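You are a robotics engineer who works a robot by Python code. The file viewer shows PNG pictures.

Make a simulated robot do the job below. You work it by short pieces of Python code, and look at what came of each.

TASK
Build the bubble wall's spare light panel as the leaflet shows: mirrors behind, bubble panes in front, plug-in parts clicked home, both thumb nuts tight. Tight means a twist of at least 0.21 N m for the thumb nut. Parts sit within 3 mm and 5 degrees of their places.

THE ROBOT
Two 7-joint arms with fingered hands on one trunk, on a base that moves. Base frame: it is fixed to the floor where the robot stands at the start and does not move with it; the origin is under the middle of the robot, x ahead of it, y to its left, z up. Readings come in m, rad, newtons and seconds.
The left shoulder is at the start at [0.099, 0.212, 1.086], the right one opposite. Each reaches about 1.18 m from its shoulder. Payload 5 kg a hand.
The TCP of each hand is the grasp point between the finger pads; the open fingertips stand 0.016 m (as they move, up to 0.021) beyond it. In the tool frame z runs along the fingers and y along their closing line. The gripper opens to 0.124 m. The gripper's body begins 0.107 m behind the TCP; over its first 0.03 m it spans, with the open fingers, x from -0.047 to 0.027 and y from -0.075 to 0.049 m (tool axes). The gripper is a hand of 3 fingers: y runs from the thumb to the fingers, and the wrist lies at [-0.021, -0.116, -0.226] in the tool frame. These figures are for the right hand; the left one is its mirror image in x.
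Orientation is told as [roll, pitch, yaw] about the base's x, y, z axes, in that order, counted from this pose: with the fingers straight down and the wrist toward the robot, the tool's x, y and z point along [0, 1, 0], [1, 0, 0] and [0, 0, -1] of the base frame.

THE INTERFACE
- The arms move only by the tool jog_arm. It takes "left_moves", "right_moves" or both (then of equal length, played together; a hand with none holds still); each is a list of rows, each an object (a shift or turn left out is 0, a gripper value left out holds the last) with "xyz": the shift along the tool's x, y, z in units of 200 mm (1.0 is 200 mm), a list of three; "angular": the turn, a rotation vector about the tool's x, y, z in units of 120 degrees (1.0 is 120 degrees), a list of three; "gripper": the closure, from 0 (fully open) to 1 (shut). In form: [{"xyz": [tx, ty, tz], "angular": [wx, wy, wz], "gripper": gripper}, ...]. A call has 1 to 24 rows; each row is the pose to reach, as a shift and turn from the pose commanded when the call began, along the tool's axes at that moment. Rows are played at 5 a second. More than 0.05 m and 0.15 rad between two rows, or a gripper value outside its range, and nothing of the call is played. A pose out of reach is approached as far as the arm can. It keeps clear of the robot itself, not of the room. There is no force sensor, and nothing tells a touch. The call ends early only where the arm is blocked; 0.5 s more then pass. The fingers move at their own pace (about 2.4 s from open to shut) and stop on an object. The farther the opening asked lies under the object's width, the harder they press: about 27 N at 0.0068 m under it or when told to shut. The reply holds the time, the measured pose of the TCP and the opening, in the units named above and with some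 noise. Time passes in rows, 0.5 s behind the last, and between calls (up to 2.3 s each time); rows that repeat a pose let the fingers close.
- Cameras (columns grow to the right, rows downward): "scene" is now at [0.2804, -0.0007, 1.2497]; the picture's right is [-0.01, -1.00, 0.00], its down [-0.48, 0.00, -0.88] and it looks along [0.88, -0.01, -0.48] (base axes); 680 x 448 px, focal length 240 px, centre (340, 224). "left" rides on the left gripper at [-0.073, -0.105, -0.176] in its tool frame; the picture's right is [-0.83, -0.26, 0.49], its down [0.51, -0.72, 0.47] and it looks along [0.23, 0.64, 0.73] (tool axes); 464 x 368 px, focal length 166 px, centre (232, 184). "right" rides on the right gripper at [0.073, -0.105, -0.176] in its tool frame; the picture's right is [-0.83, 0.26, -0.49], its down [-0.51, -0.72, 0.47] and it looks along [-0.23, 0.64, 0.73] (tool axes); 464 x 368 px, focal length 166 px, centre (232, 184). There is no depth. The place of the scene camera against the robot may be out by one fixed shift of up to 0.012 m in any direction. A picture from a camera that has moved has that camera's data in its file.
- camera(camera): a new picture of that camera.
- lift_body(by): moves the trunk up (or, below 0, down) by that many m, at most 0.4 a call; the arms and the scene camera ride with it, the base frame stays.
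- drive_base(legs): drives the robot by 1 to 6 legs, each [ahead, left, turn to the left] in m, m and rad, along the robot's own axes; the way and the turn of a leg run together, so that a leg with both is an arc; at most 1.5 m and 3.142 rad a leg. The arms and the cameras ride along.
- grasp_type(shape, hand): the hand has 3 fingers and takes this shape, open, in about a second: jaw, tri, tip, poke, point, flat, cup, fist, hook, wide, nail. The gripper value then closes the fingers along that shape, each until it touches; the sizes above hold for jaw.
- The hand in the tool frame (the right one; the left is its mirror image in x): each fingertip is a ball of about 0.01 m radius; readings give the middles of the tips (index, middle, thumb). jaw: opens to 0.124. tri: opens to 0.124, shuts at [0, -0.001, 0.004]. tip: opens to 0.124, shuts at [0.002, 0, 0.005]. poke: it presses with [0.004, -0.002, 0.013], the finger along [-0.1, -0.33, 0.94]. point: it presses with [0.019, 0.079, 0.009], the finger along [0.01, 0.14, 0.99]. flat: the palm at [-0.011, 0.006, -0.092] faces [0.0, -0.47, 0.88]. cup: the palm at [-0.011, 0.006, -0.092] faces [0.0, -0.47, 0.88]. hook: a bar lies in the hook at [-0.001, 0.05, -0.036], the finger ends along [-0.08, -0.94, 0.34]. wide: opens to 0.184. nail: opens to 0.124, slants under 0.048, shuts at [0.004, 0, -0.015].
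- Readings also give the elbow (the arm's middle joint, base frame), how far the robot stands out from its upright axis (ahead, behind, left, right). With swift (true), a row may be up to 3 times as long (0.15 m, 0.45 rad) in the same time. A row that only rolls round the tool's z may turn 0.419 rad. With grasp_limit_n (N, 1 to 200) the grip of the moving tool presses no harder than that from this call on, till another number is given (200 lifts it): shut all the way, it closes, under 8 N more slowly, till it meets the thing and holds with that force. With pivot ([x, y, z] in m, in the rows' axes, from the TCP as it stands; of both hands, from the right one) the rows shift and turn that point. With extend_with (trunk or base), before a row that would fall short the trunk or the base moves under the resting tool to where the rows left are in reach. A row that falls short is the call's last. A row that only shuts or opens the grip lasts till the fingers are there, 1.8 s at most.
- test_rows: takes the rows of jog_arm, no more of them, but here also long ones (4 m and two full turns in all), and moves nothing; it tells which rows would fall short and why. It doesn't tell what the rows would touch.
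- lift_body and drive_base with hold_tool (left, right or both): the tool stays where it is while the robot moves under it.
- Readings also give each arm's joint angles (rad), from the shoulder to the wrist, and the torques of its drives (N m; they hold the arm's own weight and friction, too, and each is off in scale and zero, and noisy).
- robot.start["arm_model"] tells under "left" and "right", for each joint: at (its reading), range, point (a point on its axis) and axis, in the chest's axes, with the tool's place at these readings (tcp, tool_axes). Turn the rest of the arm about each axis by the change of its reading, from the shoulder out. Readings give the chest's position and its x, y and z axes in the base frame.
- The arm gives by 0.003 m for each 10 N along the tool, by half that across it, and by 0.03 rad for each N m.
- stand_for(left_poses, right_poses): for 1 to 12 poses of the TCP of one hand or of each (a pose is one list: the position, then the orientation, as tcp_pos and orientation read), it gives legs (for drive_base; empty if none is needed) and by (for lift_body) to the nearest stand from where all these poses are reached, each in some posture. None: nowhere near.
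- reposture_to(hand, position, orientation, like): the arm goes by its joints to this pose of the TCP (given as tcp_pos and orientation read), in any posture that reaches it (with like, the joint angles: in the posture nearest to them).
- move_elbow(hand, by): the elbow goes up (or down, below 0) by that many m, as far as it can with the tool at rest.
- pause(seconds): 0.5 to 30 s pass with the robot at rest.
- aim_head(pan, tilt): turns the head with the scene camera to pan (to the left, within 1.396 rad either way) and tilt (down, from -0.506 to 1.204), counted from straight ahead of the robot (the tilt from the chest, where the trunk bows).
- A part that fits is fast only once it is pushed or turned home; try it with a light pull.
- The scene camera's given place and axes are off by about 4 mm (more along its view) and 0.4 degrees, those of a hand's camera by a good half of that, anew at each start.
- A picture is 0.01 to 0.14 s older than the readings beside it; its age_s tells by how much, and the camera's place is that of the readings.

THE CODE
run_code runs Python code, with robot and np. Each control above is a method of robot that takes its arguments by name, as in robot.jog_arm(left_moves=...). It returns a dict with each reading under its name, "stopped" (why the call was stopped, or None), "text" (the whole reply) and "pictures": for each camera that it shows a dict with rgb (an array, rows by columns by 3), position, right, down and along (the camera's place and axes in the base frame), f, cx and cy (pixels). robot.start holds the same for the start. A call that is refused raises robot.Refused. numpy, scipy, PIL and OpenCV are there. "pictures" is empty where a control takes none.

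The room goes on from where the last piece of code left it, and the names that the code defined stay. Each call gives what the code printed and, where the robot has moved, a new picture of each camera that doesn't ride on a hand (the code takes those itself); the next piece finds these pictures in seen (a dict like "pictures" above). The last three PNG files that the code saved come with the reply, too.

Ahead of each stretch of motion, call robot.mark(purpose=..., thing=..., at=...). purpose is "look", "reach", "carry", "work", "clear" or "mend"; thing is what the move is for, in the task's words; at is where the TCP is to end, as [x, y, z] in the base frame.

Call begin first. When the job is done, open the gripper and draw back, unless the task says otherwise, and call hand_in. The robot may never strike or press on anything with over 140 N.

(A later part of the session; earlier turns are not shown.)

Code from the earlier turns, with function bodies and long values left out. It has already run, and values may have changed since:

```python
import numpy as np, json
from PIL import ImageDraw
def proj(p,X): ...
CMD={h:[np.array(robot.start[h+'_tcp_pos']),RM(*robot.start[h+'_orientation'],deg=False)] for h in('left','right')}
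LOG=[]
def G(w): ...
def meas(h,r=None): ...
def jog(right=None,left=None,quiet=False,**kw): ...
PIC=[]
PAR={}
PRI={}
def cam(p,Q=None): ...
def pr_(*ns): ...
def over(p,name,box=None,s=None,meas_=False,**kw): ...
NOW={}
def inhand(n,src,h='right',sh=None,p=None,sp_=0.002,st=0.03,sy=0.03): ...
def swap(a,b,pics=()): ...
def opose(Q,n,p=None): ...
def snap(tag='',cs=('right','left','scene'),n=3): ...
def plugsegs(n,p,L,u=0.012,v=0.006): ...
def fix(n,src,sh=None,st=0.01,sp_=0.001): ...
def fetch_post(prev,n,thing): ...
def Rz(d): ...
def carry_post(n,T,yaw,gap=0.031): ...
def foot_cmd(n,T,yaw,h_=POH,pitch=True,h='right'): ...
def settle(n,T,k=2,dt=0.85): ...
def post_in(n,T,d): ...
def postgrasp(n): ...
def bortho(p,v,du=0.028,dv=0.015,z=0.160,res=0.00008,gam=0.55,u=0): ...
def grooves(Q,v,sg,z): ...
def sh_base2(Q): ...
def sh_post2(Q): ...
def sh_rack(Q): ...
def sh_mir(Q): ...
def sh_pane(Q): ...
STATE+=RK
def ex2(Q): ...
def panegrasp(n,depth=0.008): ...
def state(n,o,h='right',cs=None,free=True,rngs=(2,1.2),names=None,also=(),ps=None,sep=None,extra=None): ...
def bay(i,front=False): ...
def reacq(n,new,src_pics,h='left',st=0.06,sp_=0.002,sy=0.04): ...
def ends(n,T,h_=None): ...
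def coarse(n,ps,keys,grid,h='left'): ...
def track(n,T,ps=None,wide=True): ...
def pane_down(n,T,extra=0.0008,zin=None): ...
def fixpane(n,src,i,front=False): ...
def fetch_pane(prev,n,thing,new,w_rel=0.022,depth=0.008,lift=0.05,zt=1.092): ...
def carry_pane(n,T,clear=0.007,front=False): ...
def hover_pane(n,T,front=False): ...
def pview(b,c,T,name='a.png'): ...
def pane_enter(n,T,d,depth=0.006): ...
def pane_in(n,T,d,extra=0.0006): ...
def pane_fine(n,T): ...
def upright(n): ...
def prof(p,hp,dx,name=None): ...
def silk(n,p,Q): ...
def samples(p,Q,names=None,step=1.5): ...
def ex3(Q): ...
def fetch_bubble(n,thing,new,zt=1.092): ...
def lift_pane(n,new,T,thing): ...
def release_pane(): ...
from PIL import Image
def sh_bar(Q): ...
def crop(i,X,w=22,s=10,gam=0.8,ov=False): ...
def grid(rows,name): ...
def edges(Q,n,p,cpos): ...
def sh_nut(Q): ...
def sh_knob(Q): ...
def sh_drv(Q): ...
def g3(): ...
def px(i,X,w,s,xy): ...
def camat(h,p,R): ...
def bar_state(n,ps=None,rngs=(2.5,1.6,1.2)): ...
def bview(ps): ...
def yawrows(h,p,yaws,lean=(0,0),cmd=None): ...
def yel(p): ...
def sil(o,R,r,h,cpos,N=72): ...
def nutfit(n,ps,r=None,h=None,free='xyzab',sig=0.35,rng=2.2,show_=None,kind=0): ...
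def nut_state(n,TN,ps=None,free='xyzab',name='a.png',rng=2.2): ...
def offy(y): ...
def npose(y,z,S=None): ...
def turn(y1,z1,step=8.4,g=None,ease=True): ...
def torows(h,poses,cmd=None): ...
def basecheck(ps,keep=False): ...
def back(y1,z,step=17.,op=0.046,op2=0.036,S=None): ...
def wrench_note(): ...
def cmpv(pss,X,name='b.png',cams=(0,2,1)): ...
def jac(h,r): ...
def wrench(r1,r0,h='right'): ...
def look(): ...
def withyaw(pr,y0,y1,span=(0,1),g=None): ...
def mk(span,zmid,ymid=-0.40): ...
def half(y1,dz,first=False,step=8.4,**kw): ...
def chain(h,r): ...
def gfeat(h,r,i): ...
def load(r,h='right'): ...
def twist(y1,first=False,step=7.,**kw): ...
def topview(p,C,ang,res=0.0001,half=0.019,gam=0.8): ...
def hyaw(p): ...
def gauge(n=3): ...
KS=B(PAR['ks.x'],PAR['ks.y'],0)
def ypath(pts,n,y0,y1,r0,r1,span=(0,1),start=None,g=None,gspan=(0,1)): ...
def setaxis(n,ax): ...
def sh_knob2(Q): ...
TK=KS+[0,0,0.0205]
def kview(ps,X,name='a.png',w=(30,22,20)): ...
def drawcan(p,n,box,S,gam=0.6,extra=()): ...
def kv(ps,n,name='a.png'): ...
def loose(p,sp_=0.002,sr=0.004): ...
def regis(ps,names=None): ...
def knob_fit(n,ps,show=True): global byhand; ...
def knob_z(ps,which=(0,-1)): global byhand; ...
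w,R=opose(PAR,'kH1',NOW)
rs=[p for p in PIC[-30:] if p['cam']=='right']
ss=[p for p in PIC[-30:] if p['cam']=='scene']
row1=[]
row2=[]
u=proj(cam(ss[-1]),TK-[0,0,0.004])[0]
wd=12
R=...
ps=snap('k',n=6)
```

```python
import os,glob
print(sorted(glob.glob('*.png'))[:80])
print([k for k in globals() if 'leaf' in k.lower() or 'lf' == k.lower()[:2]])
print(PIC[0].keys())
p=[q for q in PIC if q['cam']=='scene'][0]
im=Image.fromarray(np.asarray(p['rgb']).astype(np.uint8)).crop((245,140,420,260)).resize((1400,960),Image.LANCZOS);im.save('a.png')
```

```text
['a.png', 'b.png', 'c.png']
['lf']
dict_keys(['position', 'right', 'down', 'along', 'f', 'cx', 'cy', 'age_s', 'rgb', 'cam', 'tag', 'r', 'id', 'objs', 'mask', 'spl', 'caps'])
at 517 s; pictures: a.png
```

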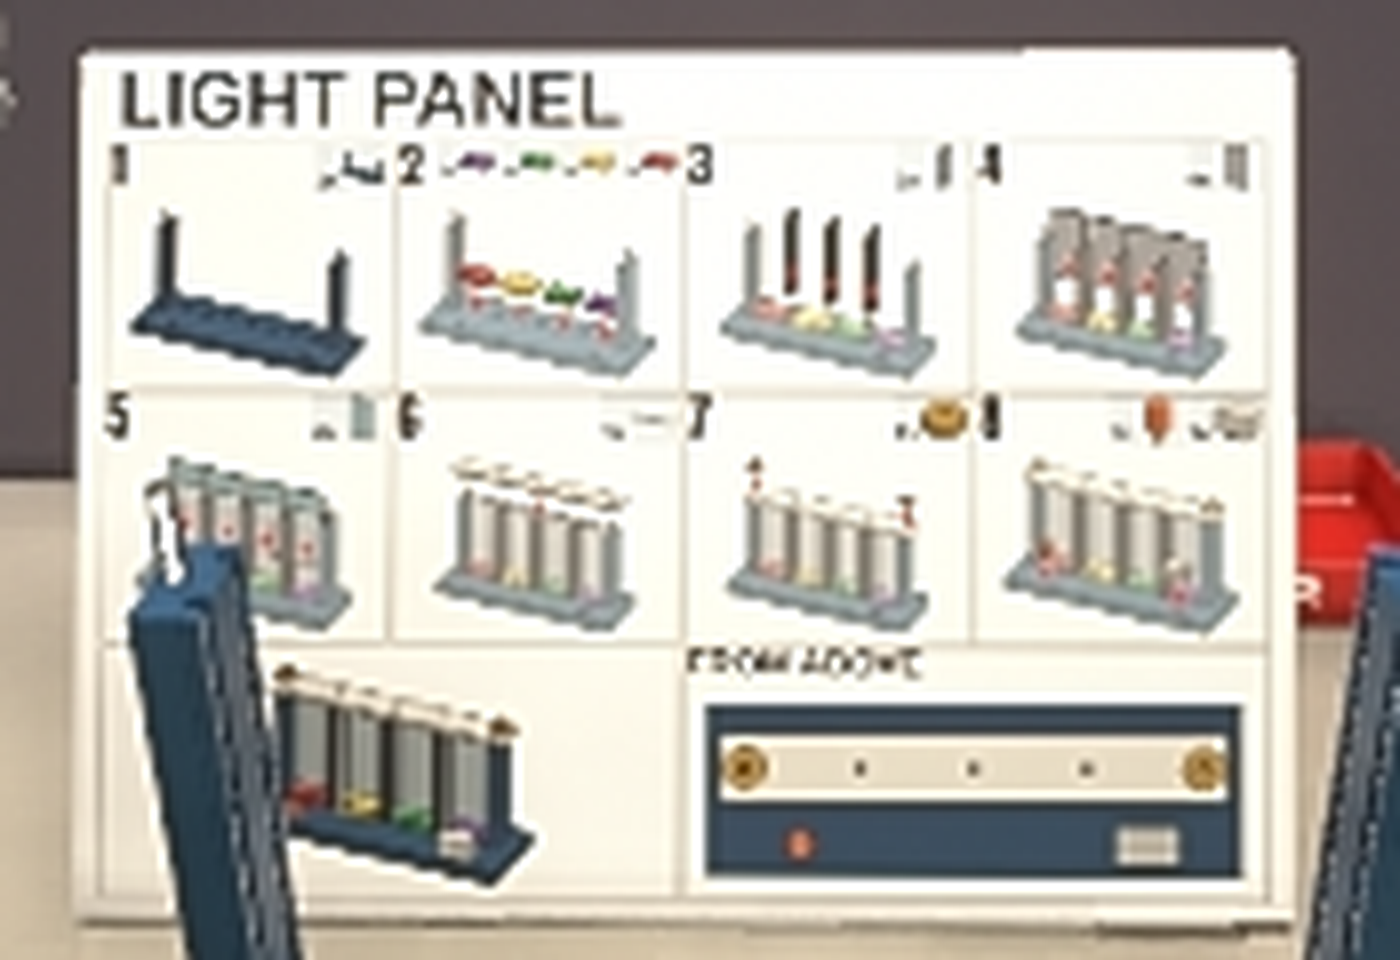

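```python
p,R=CMD['right']
q=p+[0.0002,0.0004,0.0034]
robot.mark(purpose='mend',thing='knob',at=list(map(float,q)))
r=jog([(q,R,G(0.028)),(q,R,G(0.024)),(q,R,1.0)],grasp_limit_n=15)
print(np.round(load(r)[0][:3],1))
ps=snap('k');regis(ps)
knob_fit('knob',ps)
w,_=opose(PAR,'knob',NOW);print('top-tcp',np.round((w-NOW['tool']['right'][0])*1000,1))
```

```text
R t=518.6 pos [669.4 107.1 900.7] err [1.7 0.6 0.4] rot err [-0.06  0.    0.07] open 0.017 tips [[2.6, 16.6, 3.7], [-13.1, -4.4, -62.3], [-0.6, -15.6, 3.6]] 
[ 4.6 -3.6  9.3]
[('r495', 1464, 0.16), ('l496', 1011, 0.26), ('s497', 1292, 0.22)]
right actual [670.13 109.13 901.14] eul [-20.02  -0.16  88.78] act-cmd [2.4  2.6  0.81] [ 0.16 -0.02 -0.02]
nutfit [('r', 51), ('s', 45)] bias [ 0.14 -0.05]
knob x=-53.56(1.06) y=120.73(0.78) z=25.68(1.01) a=-0.35(2.47) b=-2.73(3.26)
top-place [-0.45  0.6   5.18] plug tip - socket mouth [ 1.11  0.4  -6.85] tilt [-2.7  0.4]
(203, 198, 247, 242)
(274, 274, 302, 302)
top-tcp [ 0.3 -0.3 -0.2]
at 519 s; pictures: scene, b.png, a.png
```

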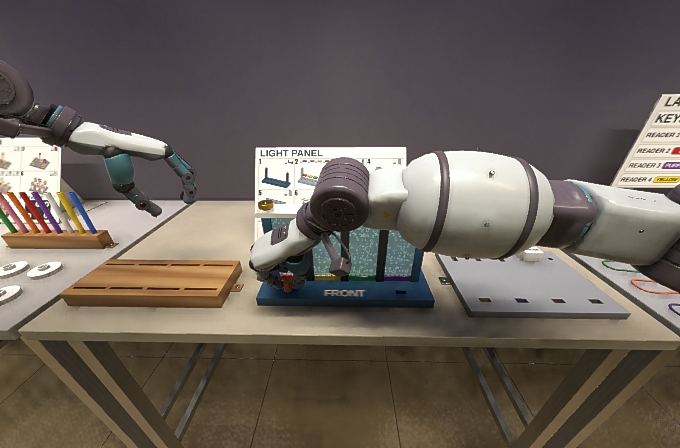

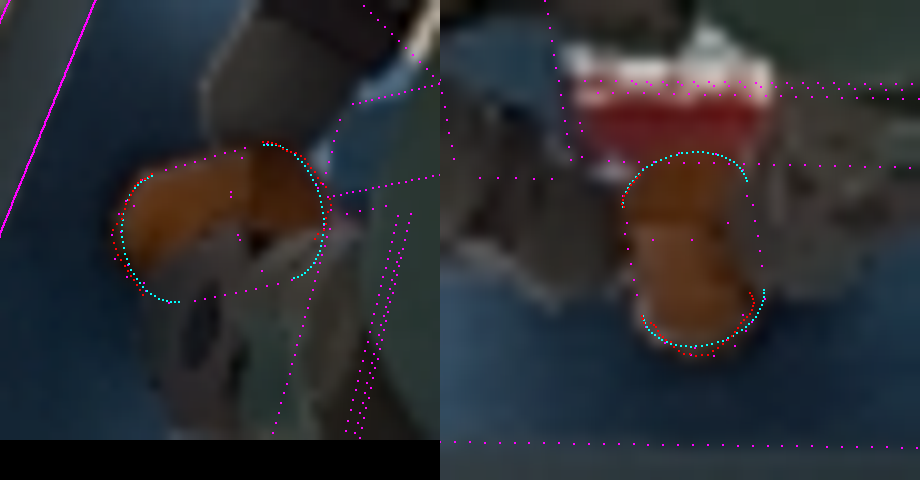

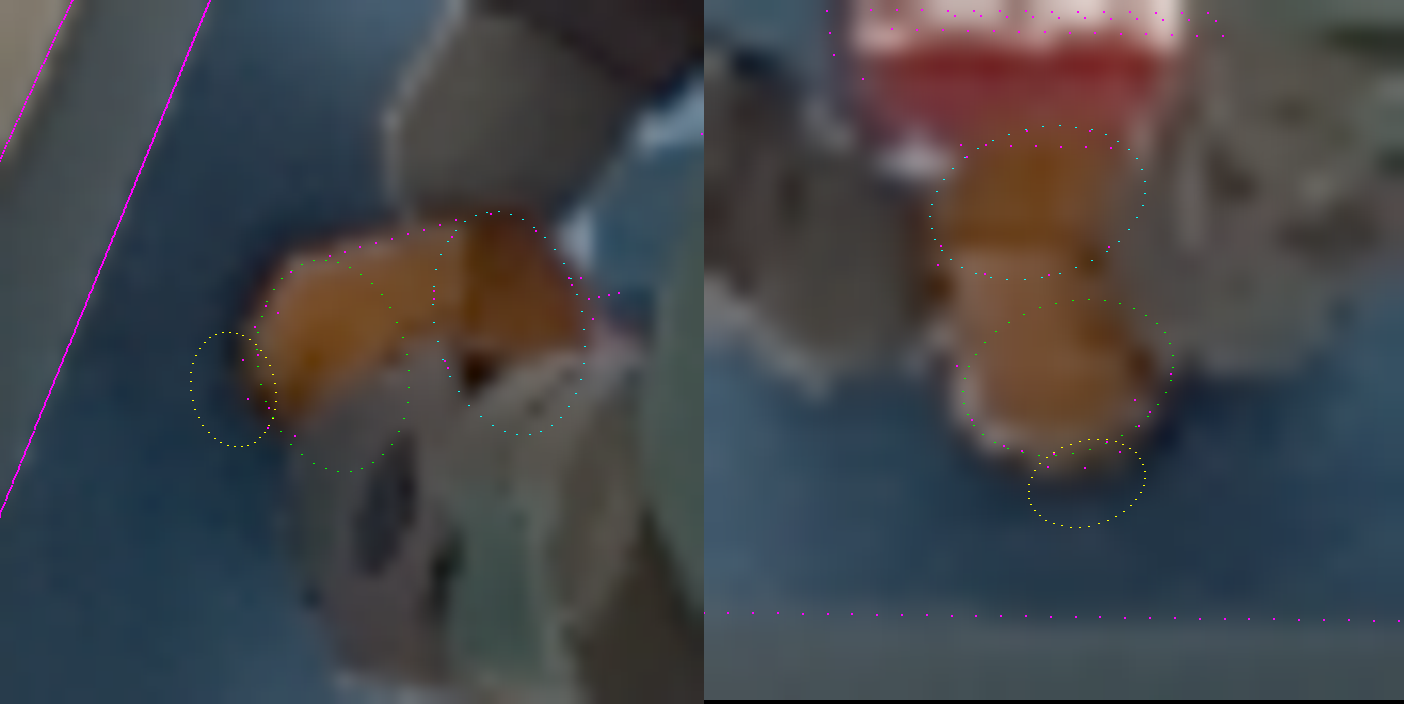

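```python
PAR['knob.z']=0.0262;PAR['knob.x']=-0.0533;PAR['knob.y']=0.1204;PAR['knob.a']=PAR['knob.b']=0.
inhand('kH2','knob',sp_=0.0012,st=0.05,sy=1e-5);swap('knob','kH2')
T0=NOW['tool']['right'][0].copy()
p,R=CMD['right']
robot.mark(purpose='mend',thing='knob',at=list(map(float,p+[0,0,0.009])))
r=jog([(p+[0,0,0.004],R,None),(p+[0,0,0.009],R,None)])
print(np.round(load(r)[0][:3],1))
ps=snap('k');regis(ps)
knob_fit('kH2',ps)
print('tcp moved',np.round((NOW['tool']['right'][0]-T0)*1000,1))
```

```text
R t=519.4 pos [668.  107.4 911. ] err [0.3 0.9 1.7] rot err [0.06 0.12 0.01] open 0.0153 tips [[4.4, 16.6, 4.8], [-12.8, -3.3, -70.2], [0.3, -15.6, 2.6]] 
[ 4.8 -2.6  7.8]
[('r498', 1479, 0.18), ('l499', 993, 0.26), ('s500', 1326, 0.22)]
right actual [670.4  109.15 910.36] eul [-20.06  -0.22  88.82] act-cmd [2.67 2.62 1.03] [ 0.22 -0.06  0.02]
nutfit [('r', 44), ('s', 48)] bias [0.19 0.  ]
kH2 x=0.35(0.56) y=-1.03(0.56) z=-0.34(0.82) a=-2.08(1.86) b=20.29(2.24)
top-place [ 0.64  1.22 14.6 ] plug tip - socket mouth [0.51 0.15 2.55] tilt [0.3 1.9]
(203, 198, 247, 242)
(273, 270, 301, 298)
tcp moved [0.3 0.  9.2]
at 519 s; pictures: scene, b.png, a.png
```

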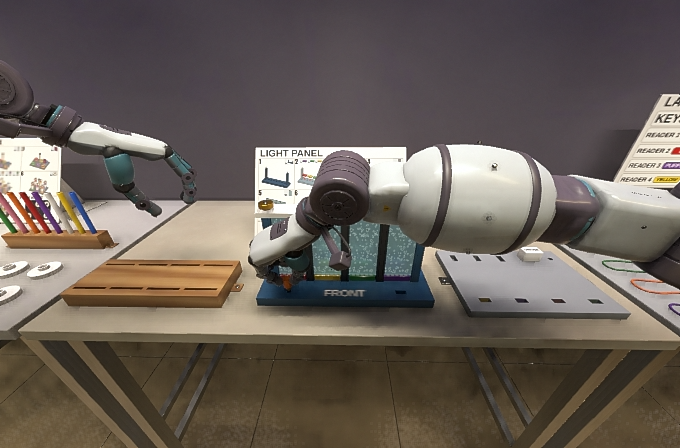

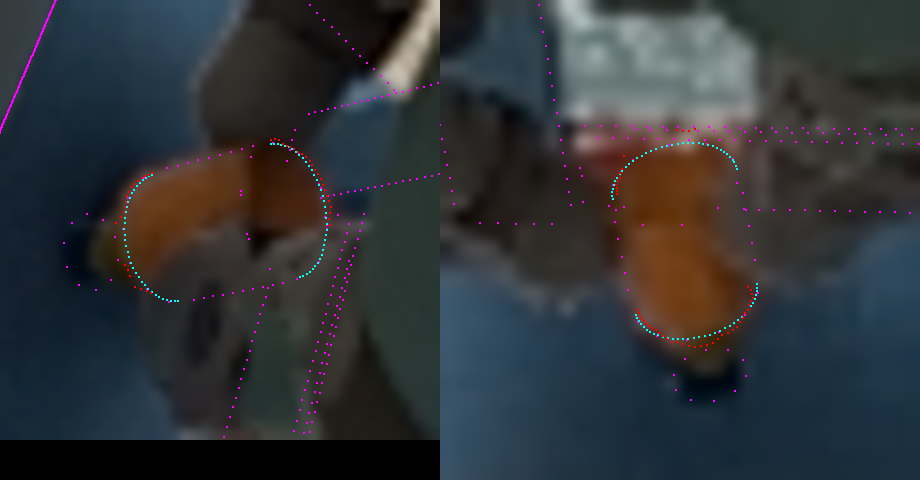

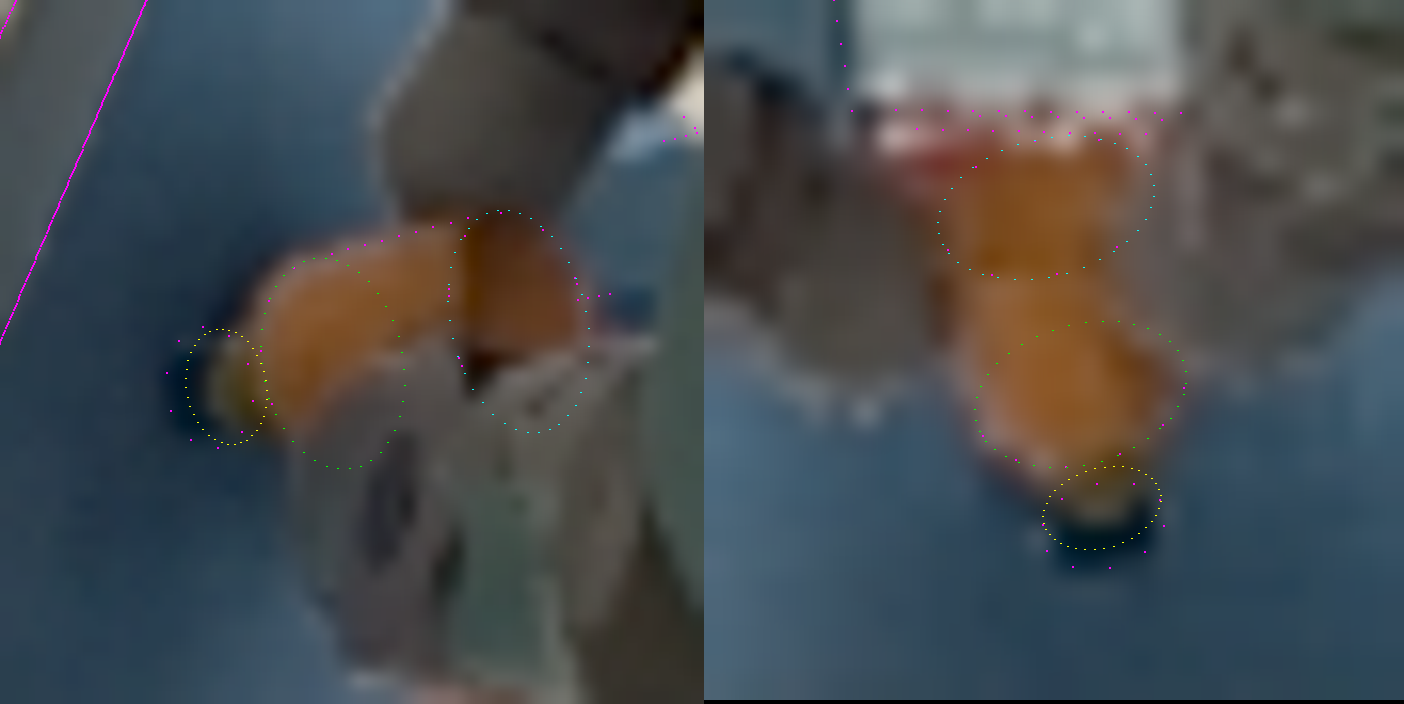

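```python
p,R=CMD['right']
d=np.array([-0.0002,-0.0003,0])
robot.mark(purpose='work',thing='knob',at=list(map(float,p+d+[0,0,-0.0155])))
r=jog([(p+d+[0,0,-z],R,None) for z in (0.004,0.008,0.012,0.0155)])
print(np.round(load(r)[0][:3],1))
ps=snap('k');regis(ps)
knob_fit('kH2',ps)
print('tcp moved',np.round((NOW['tool']['right'][0]-T0)*1000,1))
```

```text
R t=520.6 pos [668.  107.2 898.6] err [0.5 1.  4.8] rot err [ 0.17 -0.11  0.12] open 0.0156 tips [[4.4, 16.6, 4.8], [-13.3, -2.8, -70.5], [0.3, -15.6, 2.6]] 
[ 5.2 -2.9  1.6]
[('r501', 1544, 0.17), ('l502', 1025, 0.28), ('s503', 1306, 0.21)]
right actual [669.46 109.5  899.36] eul [-20.07  -0.33  88.85] act-cmd [1.93 3.27 5.53] [ 0.33 -0.07  0.05]
nutfit [('r', 52), ('s', 47)] bias [ 0.12 -0.14]
kH2 x=0.61(0.57) y=-1.31(0.54) z=-0.28(0.81) a=-1.53(1.83) b=19.05(2.17)
top-place [-0.07  1.82  3.76] plug tip - socket mouth [ 0.51  1.13 -8.3 ] tilt [-1.   1.2]
(203, 198, 247, 242)
(273, 273, 301, 301)
tcp moved [-0.7  0.4 -1.8]
at 521 s; pictures: scene, b.png, a.png
```

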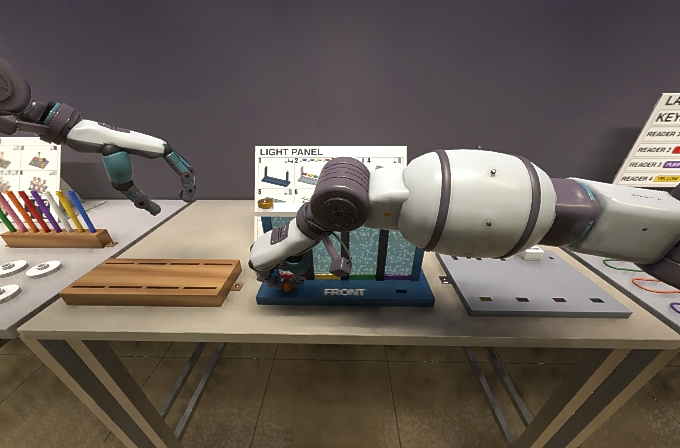

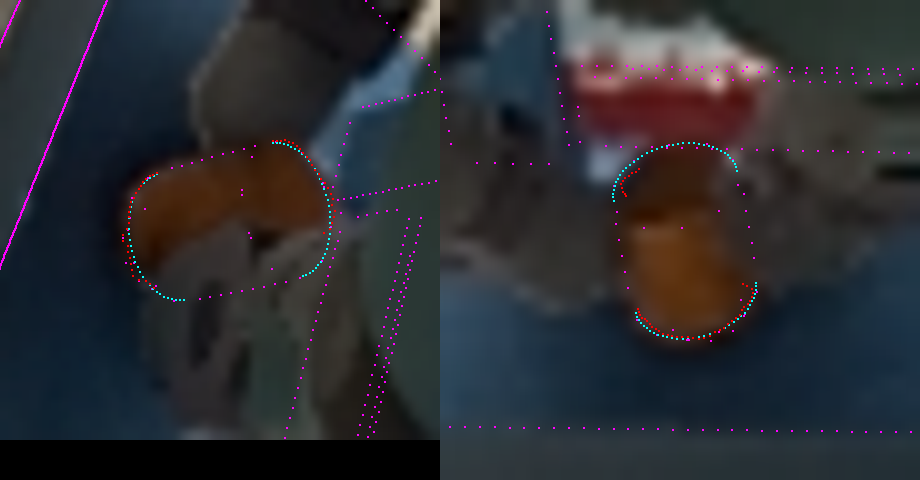

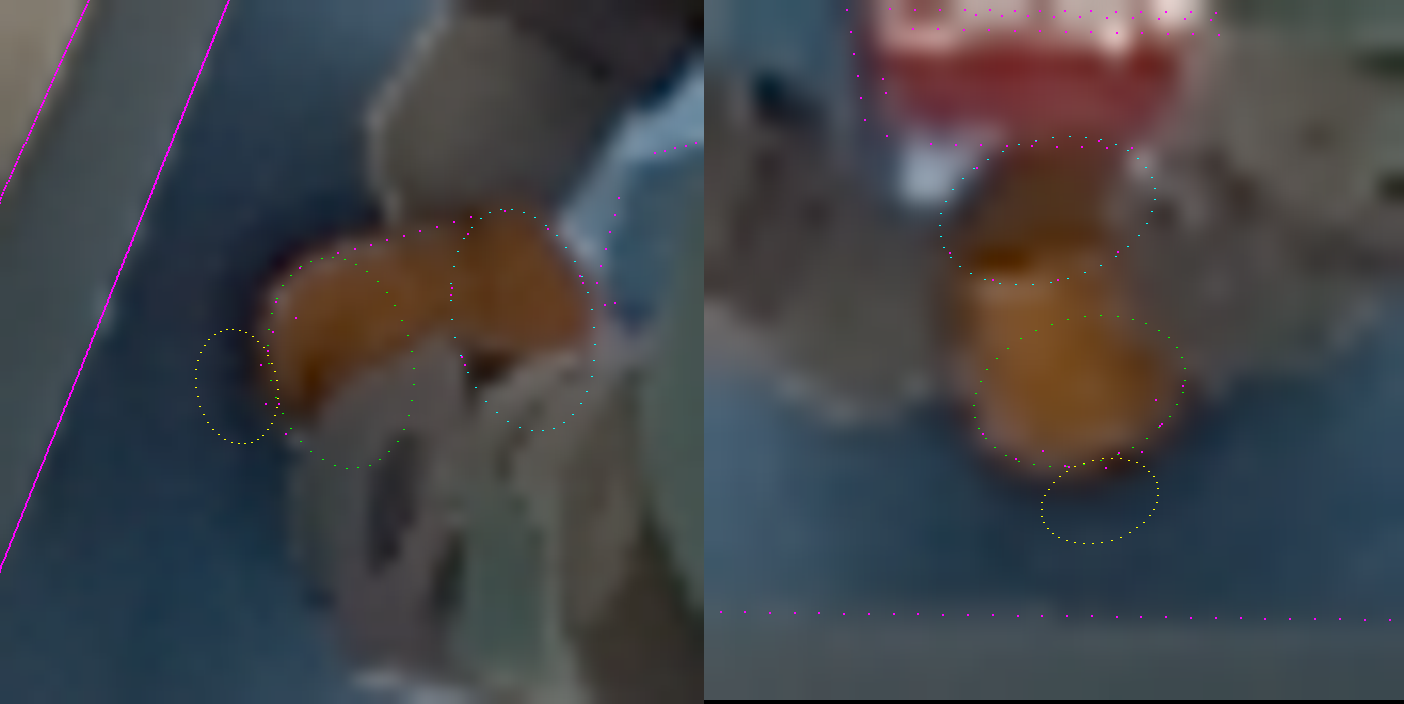

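```python
p,R=CMD['right']
d=np.array([0.0003,-0.0006,0])
robot.mark(purpose='work',thing='knob',at=list(map(float,p+d+[0,0,-0.009])))
r=jog([(p+d*min(1,z/0.003)+[0,0,-z],R,1.0) for z in (0.001,0.003,0.006,0.009)],grasp_limit_n=27)
print(np.round(load(r)[0][:3],1))
ps=snap('k');regis(ps)
knob_fit('kH2',ps)
print('tcp moved',np.round((NOW['tool']['right'][0]-T0)*1000,1))
```

```text
R t=521.6 pos [667.  105.1 892.7] err [-0.8 -0.5  7.9] rot err [ 0.28 -0.23 -0.05] open 0.0151 tips [[2.5, 14.4, 4.1], [-13.3, -2.8, -70.5], [-0.9, -15.5, 3.2]] 
[ 5.9  0.8 -9.1]
[('r504', 1106, 0.15), ('l505', 1062, 0.28), ('s506', 1286, 0.2)]
right actual [669.09 108.75 894.5 ] eul [-20.35  -0.44  88.85] act-cmd [1.26 3.12 9.67] [ 0.44 -0.36  0.04]
nutfit [('r', 50), ('s', 58)] bias [ 0.02 -0.21]
kH2 x=1.15(0.56) y=-2.11(0.54) z=-0.54(0.81) a=-1.17(1.90) b=17.55(2.15)
top-place [ 0.42  1.6  -1.05] plug tip - socket mouth [  2.01   1.18 -13.08] tilt [-2.8  0.8]
(204, 198, 248, 242)
(274, 275, 302, 303)
tcp moved [-1.  -0.4 -6.6]
at 522 s; pictures: scene, b.png, a.png
```

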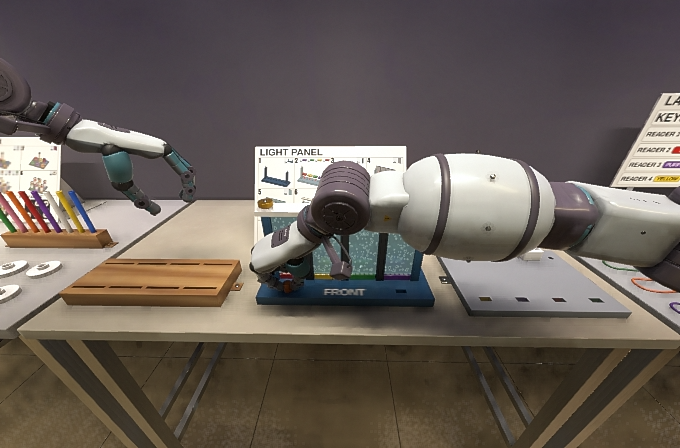

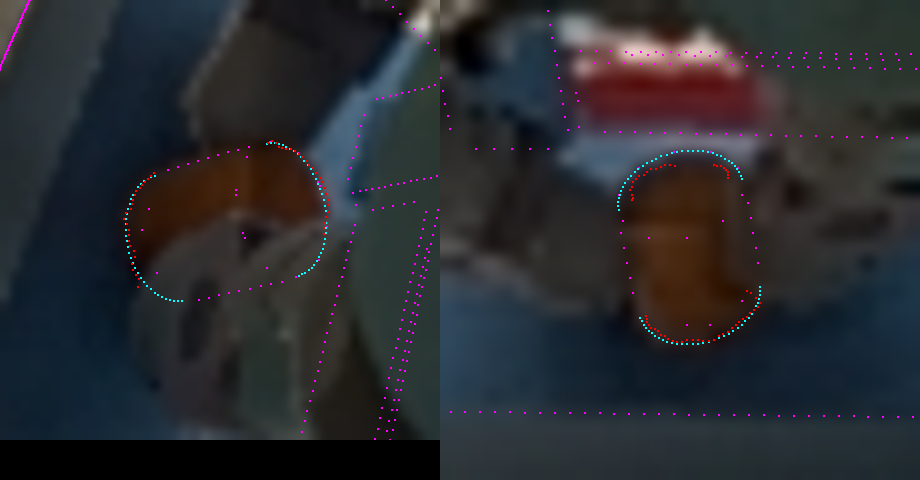

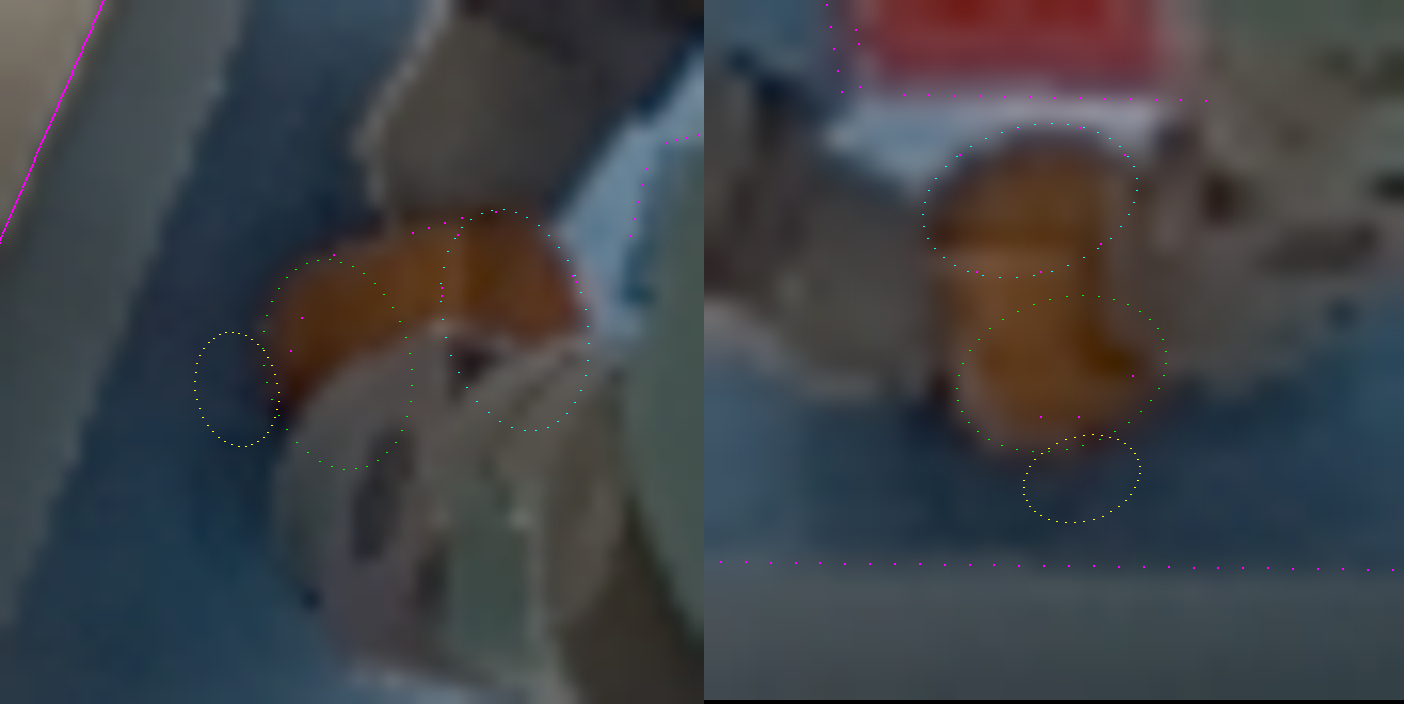

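```python
psA=ps
p,R=CMD['right']
robot.mark(purpose='work',thing='knob',at=list(map(float,p+[0,0,-0.003])))
r=jog([(p+[0,0,-0.003],R,None)])
print(np.round(load(r)[0][:3],1))
psB=snap('k');regis(psB);knob_fit('kH2',psB,False)
print('tcp moved',np.round((NOW['tool']['right'][0]-T0)*1000,1))
q=np.array([p[0]-0.0003,p[1]+0.0006,0.8968])
robot.mark(purpose='work',thing='knob',at=list(map(float,q)))
r=jog([((p+q)/2+[0,0,0.001],R,None),(q,R,None)])
print(np.round(load(r)[0][:3],1))
ps=snap('k');regis(ps);knob_fit('kH2',ps,False)
print('tcp moved',np.round((NOW['tool']['right'][0]-T0)*1000,1))
def kser(L):
    ims=[[],[]]
    for q in L:
        for j,(p_,wd,S) in enumerate(((q[0],20,9),(q[-1],12,15))):
            u=proj(cam(p_),TK-[0,0,0.008])[0];x0,y0=u-wd
            a=np.clip(np.asarray(p_['rgb'],float)/255,0,1)**0.6*255
            im=Image.fromarray(a.astype(np.uint8)).resize((360,360),Image.BICUBIC,box=(x0,y0,x0+2*wd,y0+2*wd));d=ImageDraw.Draw(im)
            an=np.linspace(0,2*np.pi,40)
            for z in (0.0205,0):
                for w_ in proj(cam(p_),KS+np.c_[0.009*np.cos(an),0.009*np.sin(an),z+0*an]): x,y=(w_-[x0,y0])*S;d.point([(x,y),(x+1,y)],fill=(0,255,255))
            ims[j].append(im)
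    grid(ims,'a.png')
byid={p['id']:p for p in PIC}
kser([[byid[477],byid[479]],psA,psB,ps])
```

```text
R t=522.1 pos [667.2 105.1 892.3] err [-0.6 -0.5 10.5] rot err [ 0.51 -0.41 -0.05] open 0.0152 tips [[2.5, 14.4, 4.1], [-13.3, -2.8, -70.5], [-0.9, -15.5, 3.2]] 
[  8.1   3.7 -15.6]
[('r507', 1035, 0.18), ('l508', 1035, 0.29), ('s509', 1271, 0.21)]
right actual [669.54 108.25 893.78] eul [-20.44  -0.64  88.84] act-cmd [ 1.71  2.62 11.95] [ 0.63 -0.45  0.04]
nutfit [('r', 50), ('s', 65)] bias [ 0.   -0.23]
kH2 x=1.73(0.49) y=-2.18(0.53) z=-0.89(0.77) a=-1.12(1.78) b=17.03(2.11)
top-place [ 1.06  1.69 -2.07] plug tip - socket mouth [  3.     1.41 -14.08] tilt [-3.4  0.6]
tcp moved [-0.6 -0.9 -7.4]
R t=522.8 pos [669.2 105.4 894.8] err [ 1.7 -0.8 -2. ] rot err [0.06 0.17 0.01] open 0.0144 tips [[2.5, 14.4, 4.1], [-13.3, -2.8, -70.5], [-0.9, -15.5, 3.2]] 
[ 5.4 -4.3 13.1]
[('r510', 1074, 0.17), ('l511', 1014, 0.27), ('s512', 1284, 0.2)]
right actual [670.36 108.95 895.45] eul [-19.93  -0.23  88.79] act-cmd [ 2.83  2.72 -1.35] [ 0.23  0.06 -0.01]
nutfit [('r', 49), ('s', 67)] bias [ 0.03 -0.17]
kH2 x=0.85(0.56) y=-1.50(0.58) z=-1.16(0.80) a=-1.73(1.86) b=19.41(2.28)
top-place [ 1.32  1.52 -0.91] plug tip - socket mouth [  1.62   0.66 -12.97] tilt [-0.5  1.5]
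tcp moved [ 0.2 -0.2 -5.7]
at 523 s; pictures: scene, a.png
```

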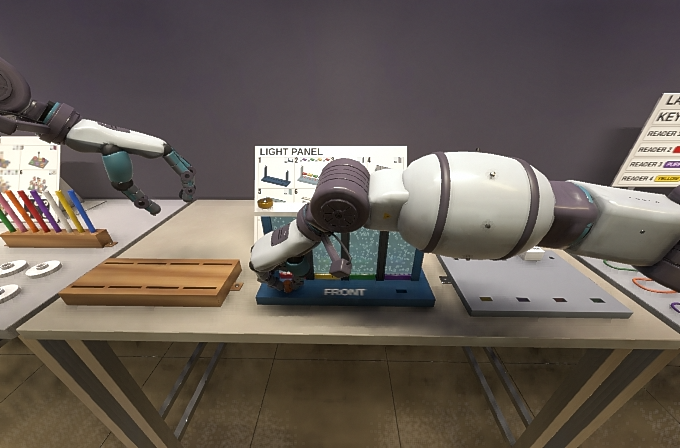

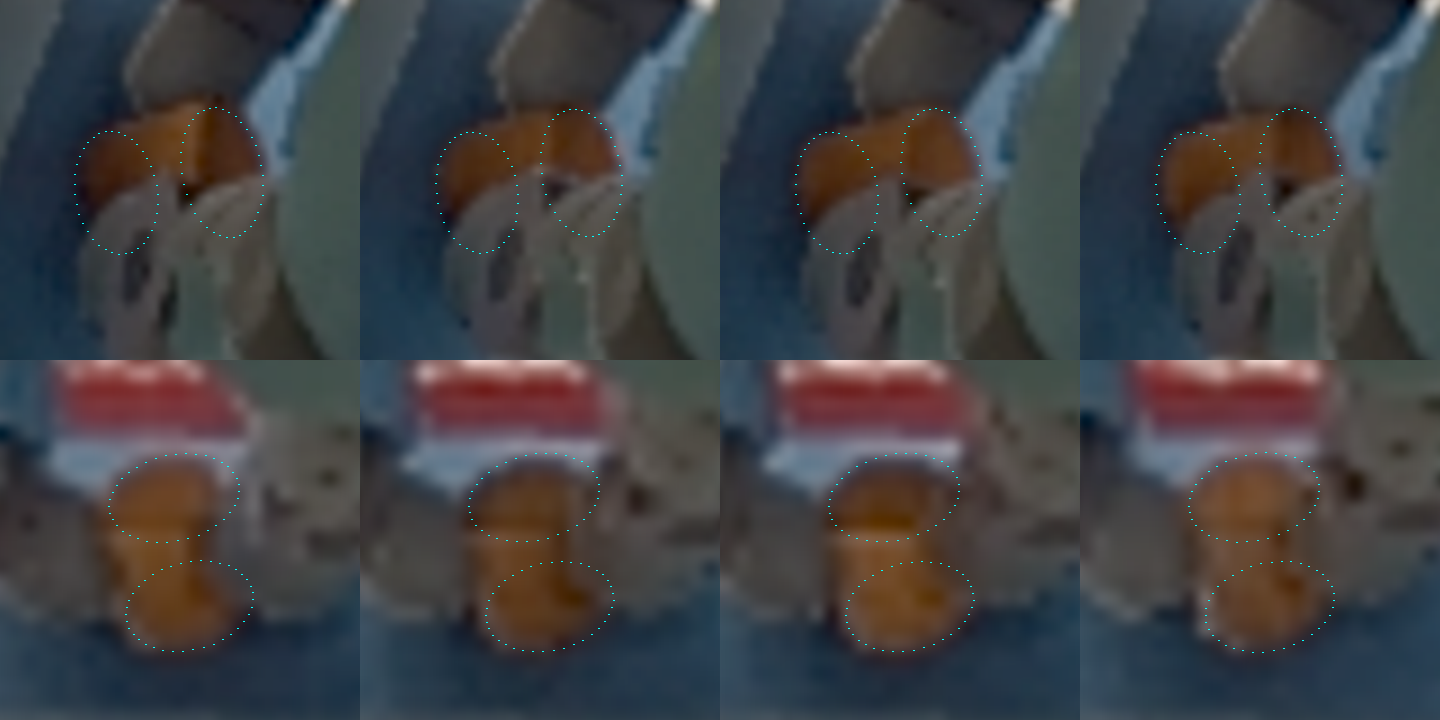

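```python
p,R=CMD['right']
q=p+[-0.0005,-0.0003,-0.002]
robot.mark(purpose='clear',thing='knob',at=list(map(float,q+[0,0,0.004])))
r=jog([(q,R,G(0.022)),(q,R,G(0.034)),(q+[-0.002,0,0.004],R,G(0.042))])
print(np.round(load(r)[0][:3],1))
swap('kH2','knob');PAR['knob.z']=0.0205
for k,s in zip('xyzab',(0.0003,0.0003,0.003,0.003,0.003)): PRI['knob.'+k]=(PRI['knob.'+k][0] if k!='z' else 0.0205,s)
psC=snap('k',n=5);regis(psC);knob_z(psC)
kser([[byid[492],byid[494]],psB,ps,psC])
```

```text
R t=524.7 pos [666.6 106.5 899.3] err [1.6 0.6 0.5] rot err [0.   0.   0.01] open 0.0434 tips [[1.0, 31.3, 4.9], [-13.4, -2.5, -58.8], [-0.5, -31.7, 2.9]] 
[ 4.5 -2.6  7.8]
[('r513', 1403, 0.14), ('l514', 1044, 0.28), ('s515', 1297, 0.22)]
right actual [667.2  108.96 900.22] eul [-20.05  -0.17  88.8 ] act-cmd [2.17 3.03 1.42] [ 0.17 -0.06 -0.  ]
nutfit [('r', 72)] bias [-0.08]
knob x=-53.24(0.25) y=120.33(0.23) z=21.61(0.33) a=0.00(2.47) b=0.00(3.26)
nutfit [('s', 72)] bias [-0.23]
knob x=-53.21(0.29) y=120.51(0.23) z=21.10(0.44) a=0.00(2.47) b=0.00(3.26)
nutfit [('r', 72), ('s', 72)] bias [-0.08 -0.21]
knob x=-53.22(0.25) y=120.52(0.20) z=21.40(0.31) a=0.00(2.47) b=0.00(3.26)
at 525 s; pictures: scene, a.png
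```

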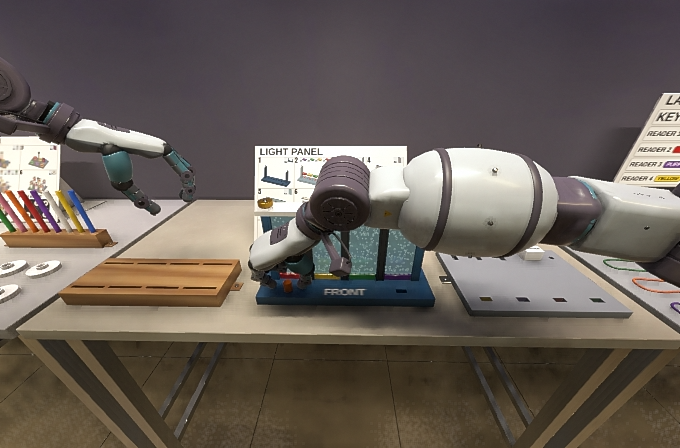

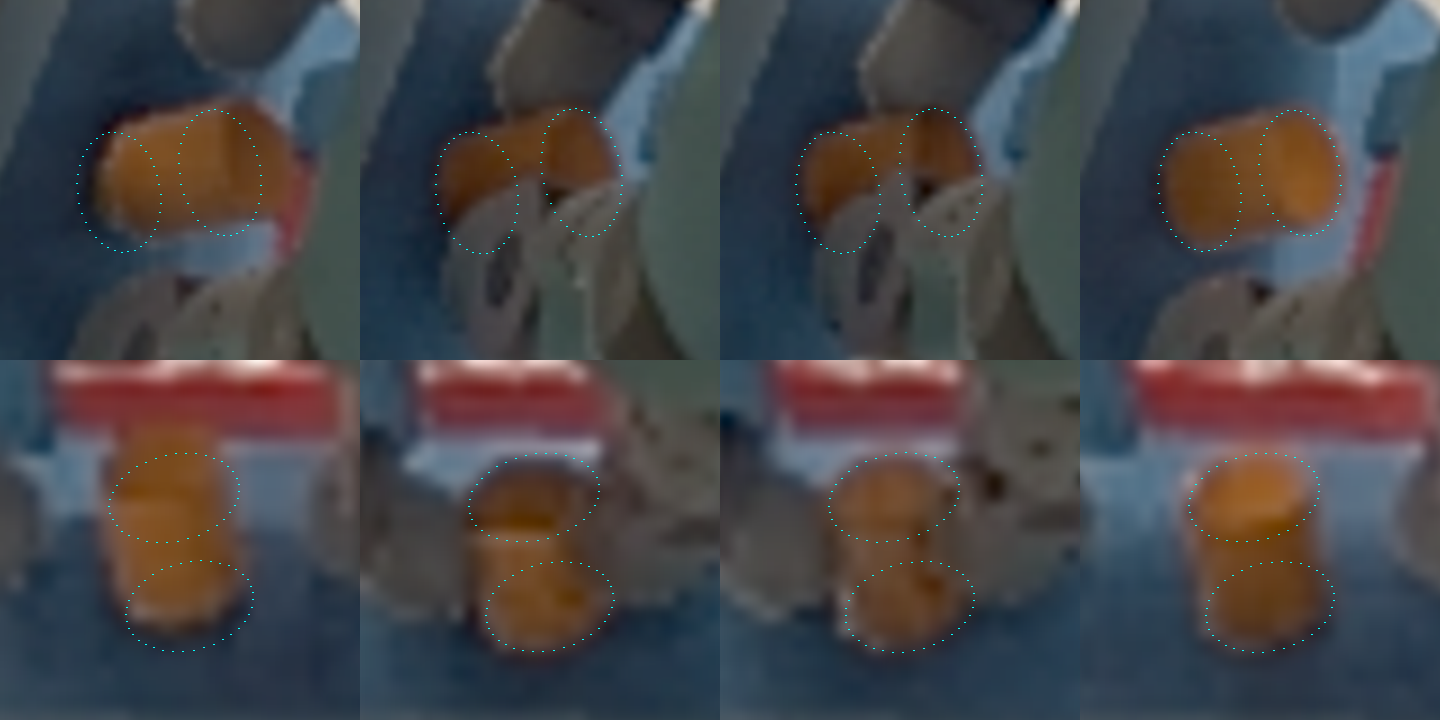

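```python
p,R=CMD['right']
offs=np.array([0.0022,0.0028,0.001])
top=np.array([TK[0],TK[1]+0.0003,0.8967])
tcp_xy=top-R@np.array([0.001,-0.0005,0.0044]);c=np.array([tcp_xy[0],tcp_xy[1],0.9185])-offs
print(np.round(c*1000,1))
robot.mark(purpose='work',thing='knob',at=list(map(float,[c[0],c[1],0.900])))
rows=[(p+(c-p)*0.45,R,G(0.04)),(p+(c-p)*0.85,R,G(0.032)),(c,R,G(0.02)),(c,R,1.0),(c+[0,0,-0.004],R,1.0),(c+[0,0,-0.009],R,1.0),(c+[0,0,-0.0135],R,1.0),(c+[0,0,-0.0175],R,1.0)]
r=jog(rows)
print(np.round(load(r)[0][:3],1))
ps=snap('k');regis(ps)
kser([psB,psC,ps])
kview(ps,TK,'b.png',w=(36,30,24))
```

```text
[668.1 106.3 917.5]
R t=527.9 pos [668.1 107.3 907.6] err [0.  1.  7.6] rot err [ 0.28 -0.23  0.07] open 0.0001 tips [[4.7, 2.8, 4.9], [-12.0, -3.7, -66.9], [-0.6, -9.4, 3.0]] 
[  5.5   0.9 -12.3]
[('r516', 1460, 0.19), ('l517', 1013, 0.27), ('s518', 1311, 0.22)]
right actual [670.8  110.42 908.69] eul [-20.29  -0.53  88.83] act-cmd [2.72 4.15 8.69] [ 0.52 -0.3   0.03]
at 528 s; pictures: scene, a.png, b.png
```

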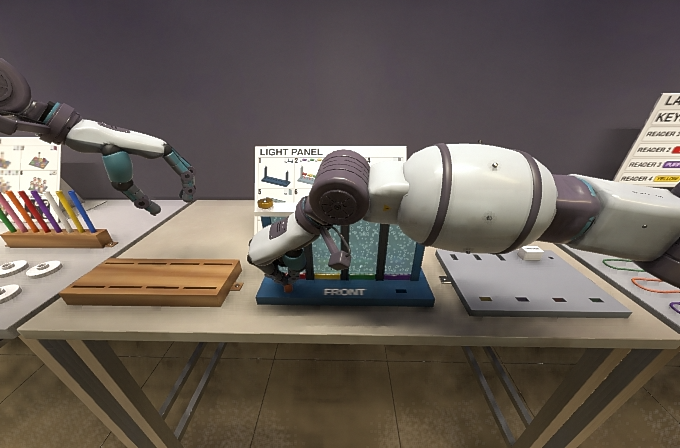

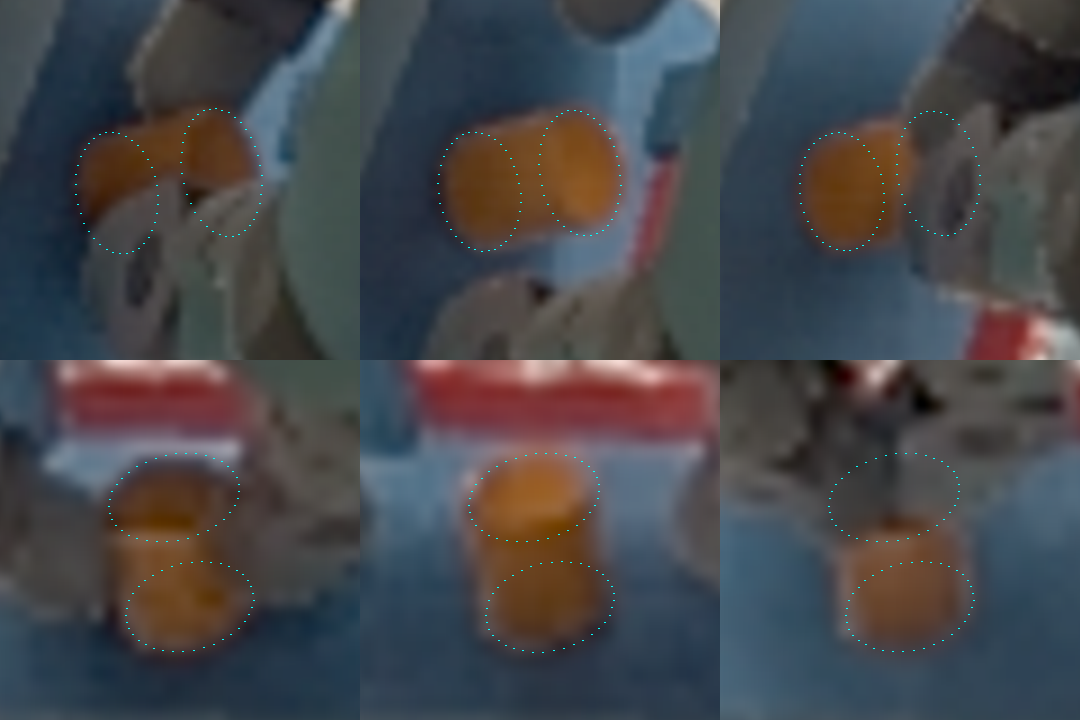

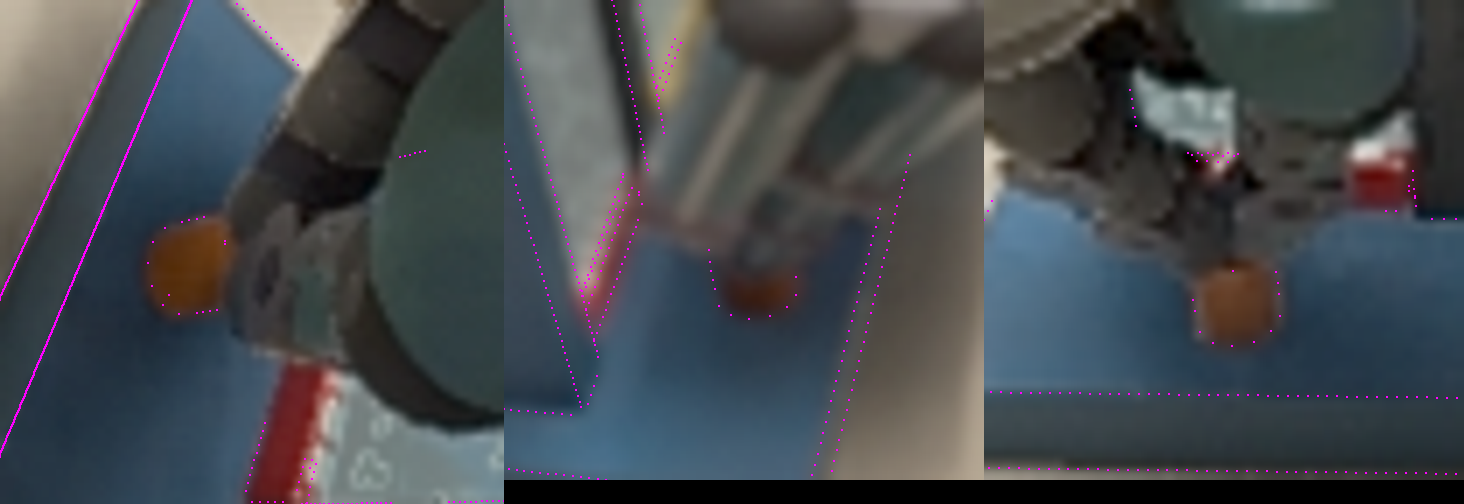

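```python
p,R=CMD['right']
psD=ps
robot.mark(purpose='work',thing='knob',at=list(map(float,p+[0,-0.0008,-0.0055])))
r=jog([(p+[0,-0.0004,-0.003],R,1.0),(p+[0,-0.0008,-0.0055],R,1.0)])
print(np.round(load(r)[0][:3],1))
ps=snap('k');regis(ps)
kser([psB,psC,psD,ps])
pr_('drv0')
```

```text
R t=528.7 pos [669.3 107.6 908.1] err [ 1.2  2.1 13.6] rot err [ 0.56 -0.41  0.06] open 0.0001 tips [[4.7, 2.8, 4.9], [-12.0, -3.1, -70.4], [-1.8, -8.7, 2.6]] 
[  6.2   1.8 -22.3]
[('r519', 1443, 0.17), ('l520', 1019, 0.29), ('s521', 1307, 0.21)]
right actual [670.2  110.27 908.14] eul [-20.47  -0.79  88.9 ] act-cmd [ 2.13  4.79 13.64] [ 0.78 -0.49  0.09]
drv0 x=790.12(0.14) y=-489.33(0.21) z=896.06(0.25) c=-1.17(0.37)
at 529 s; pictures: scene, a.png
```

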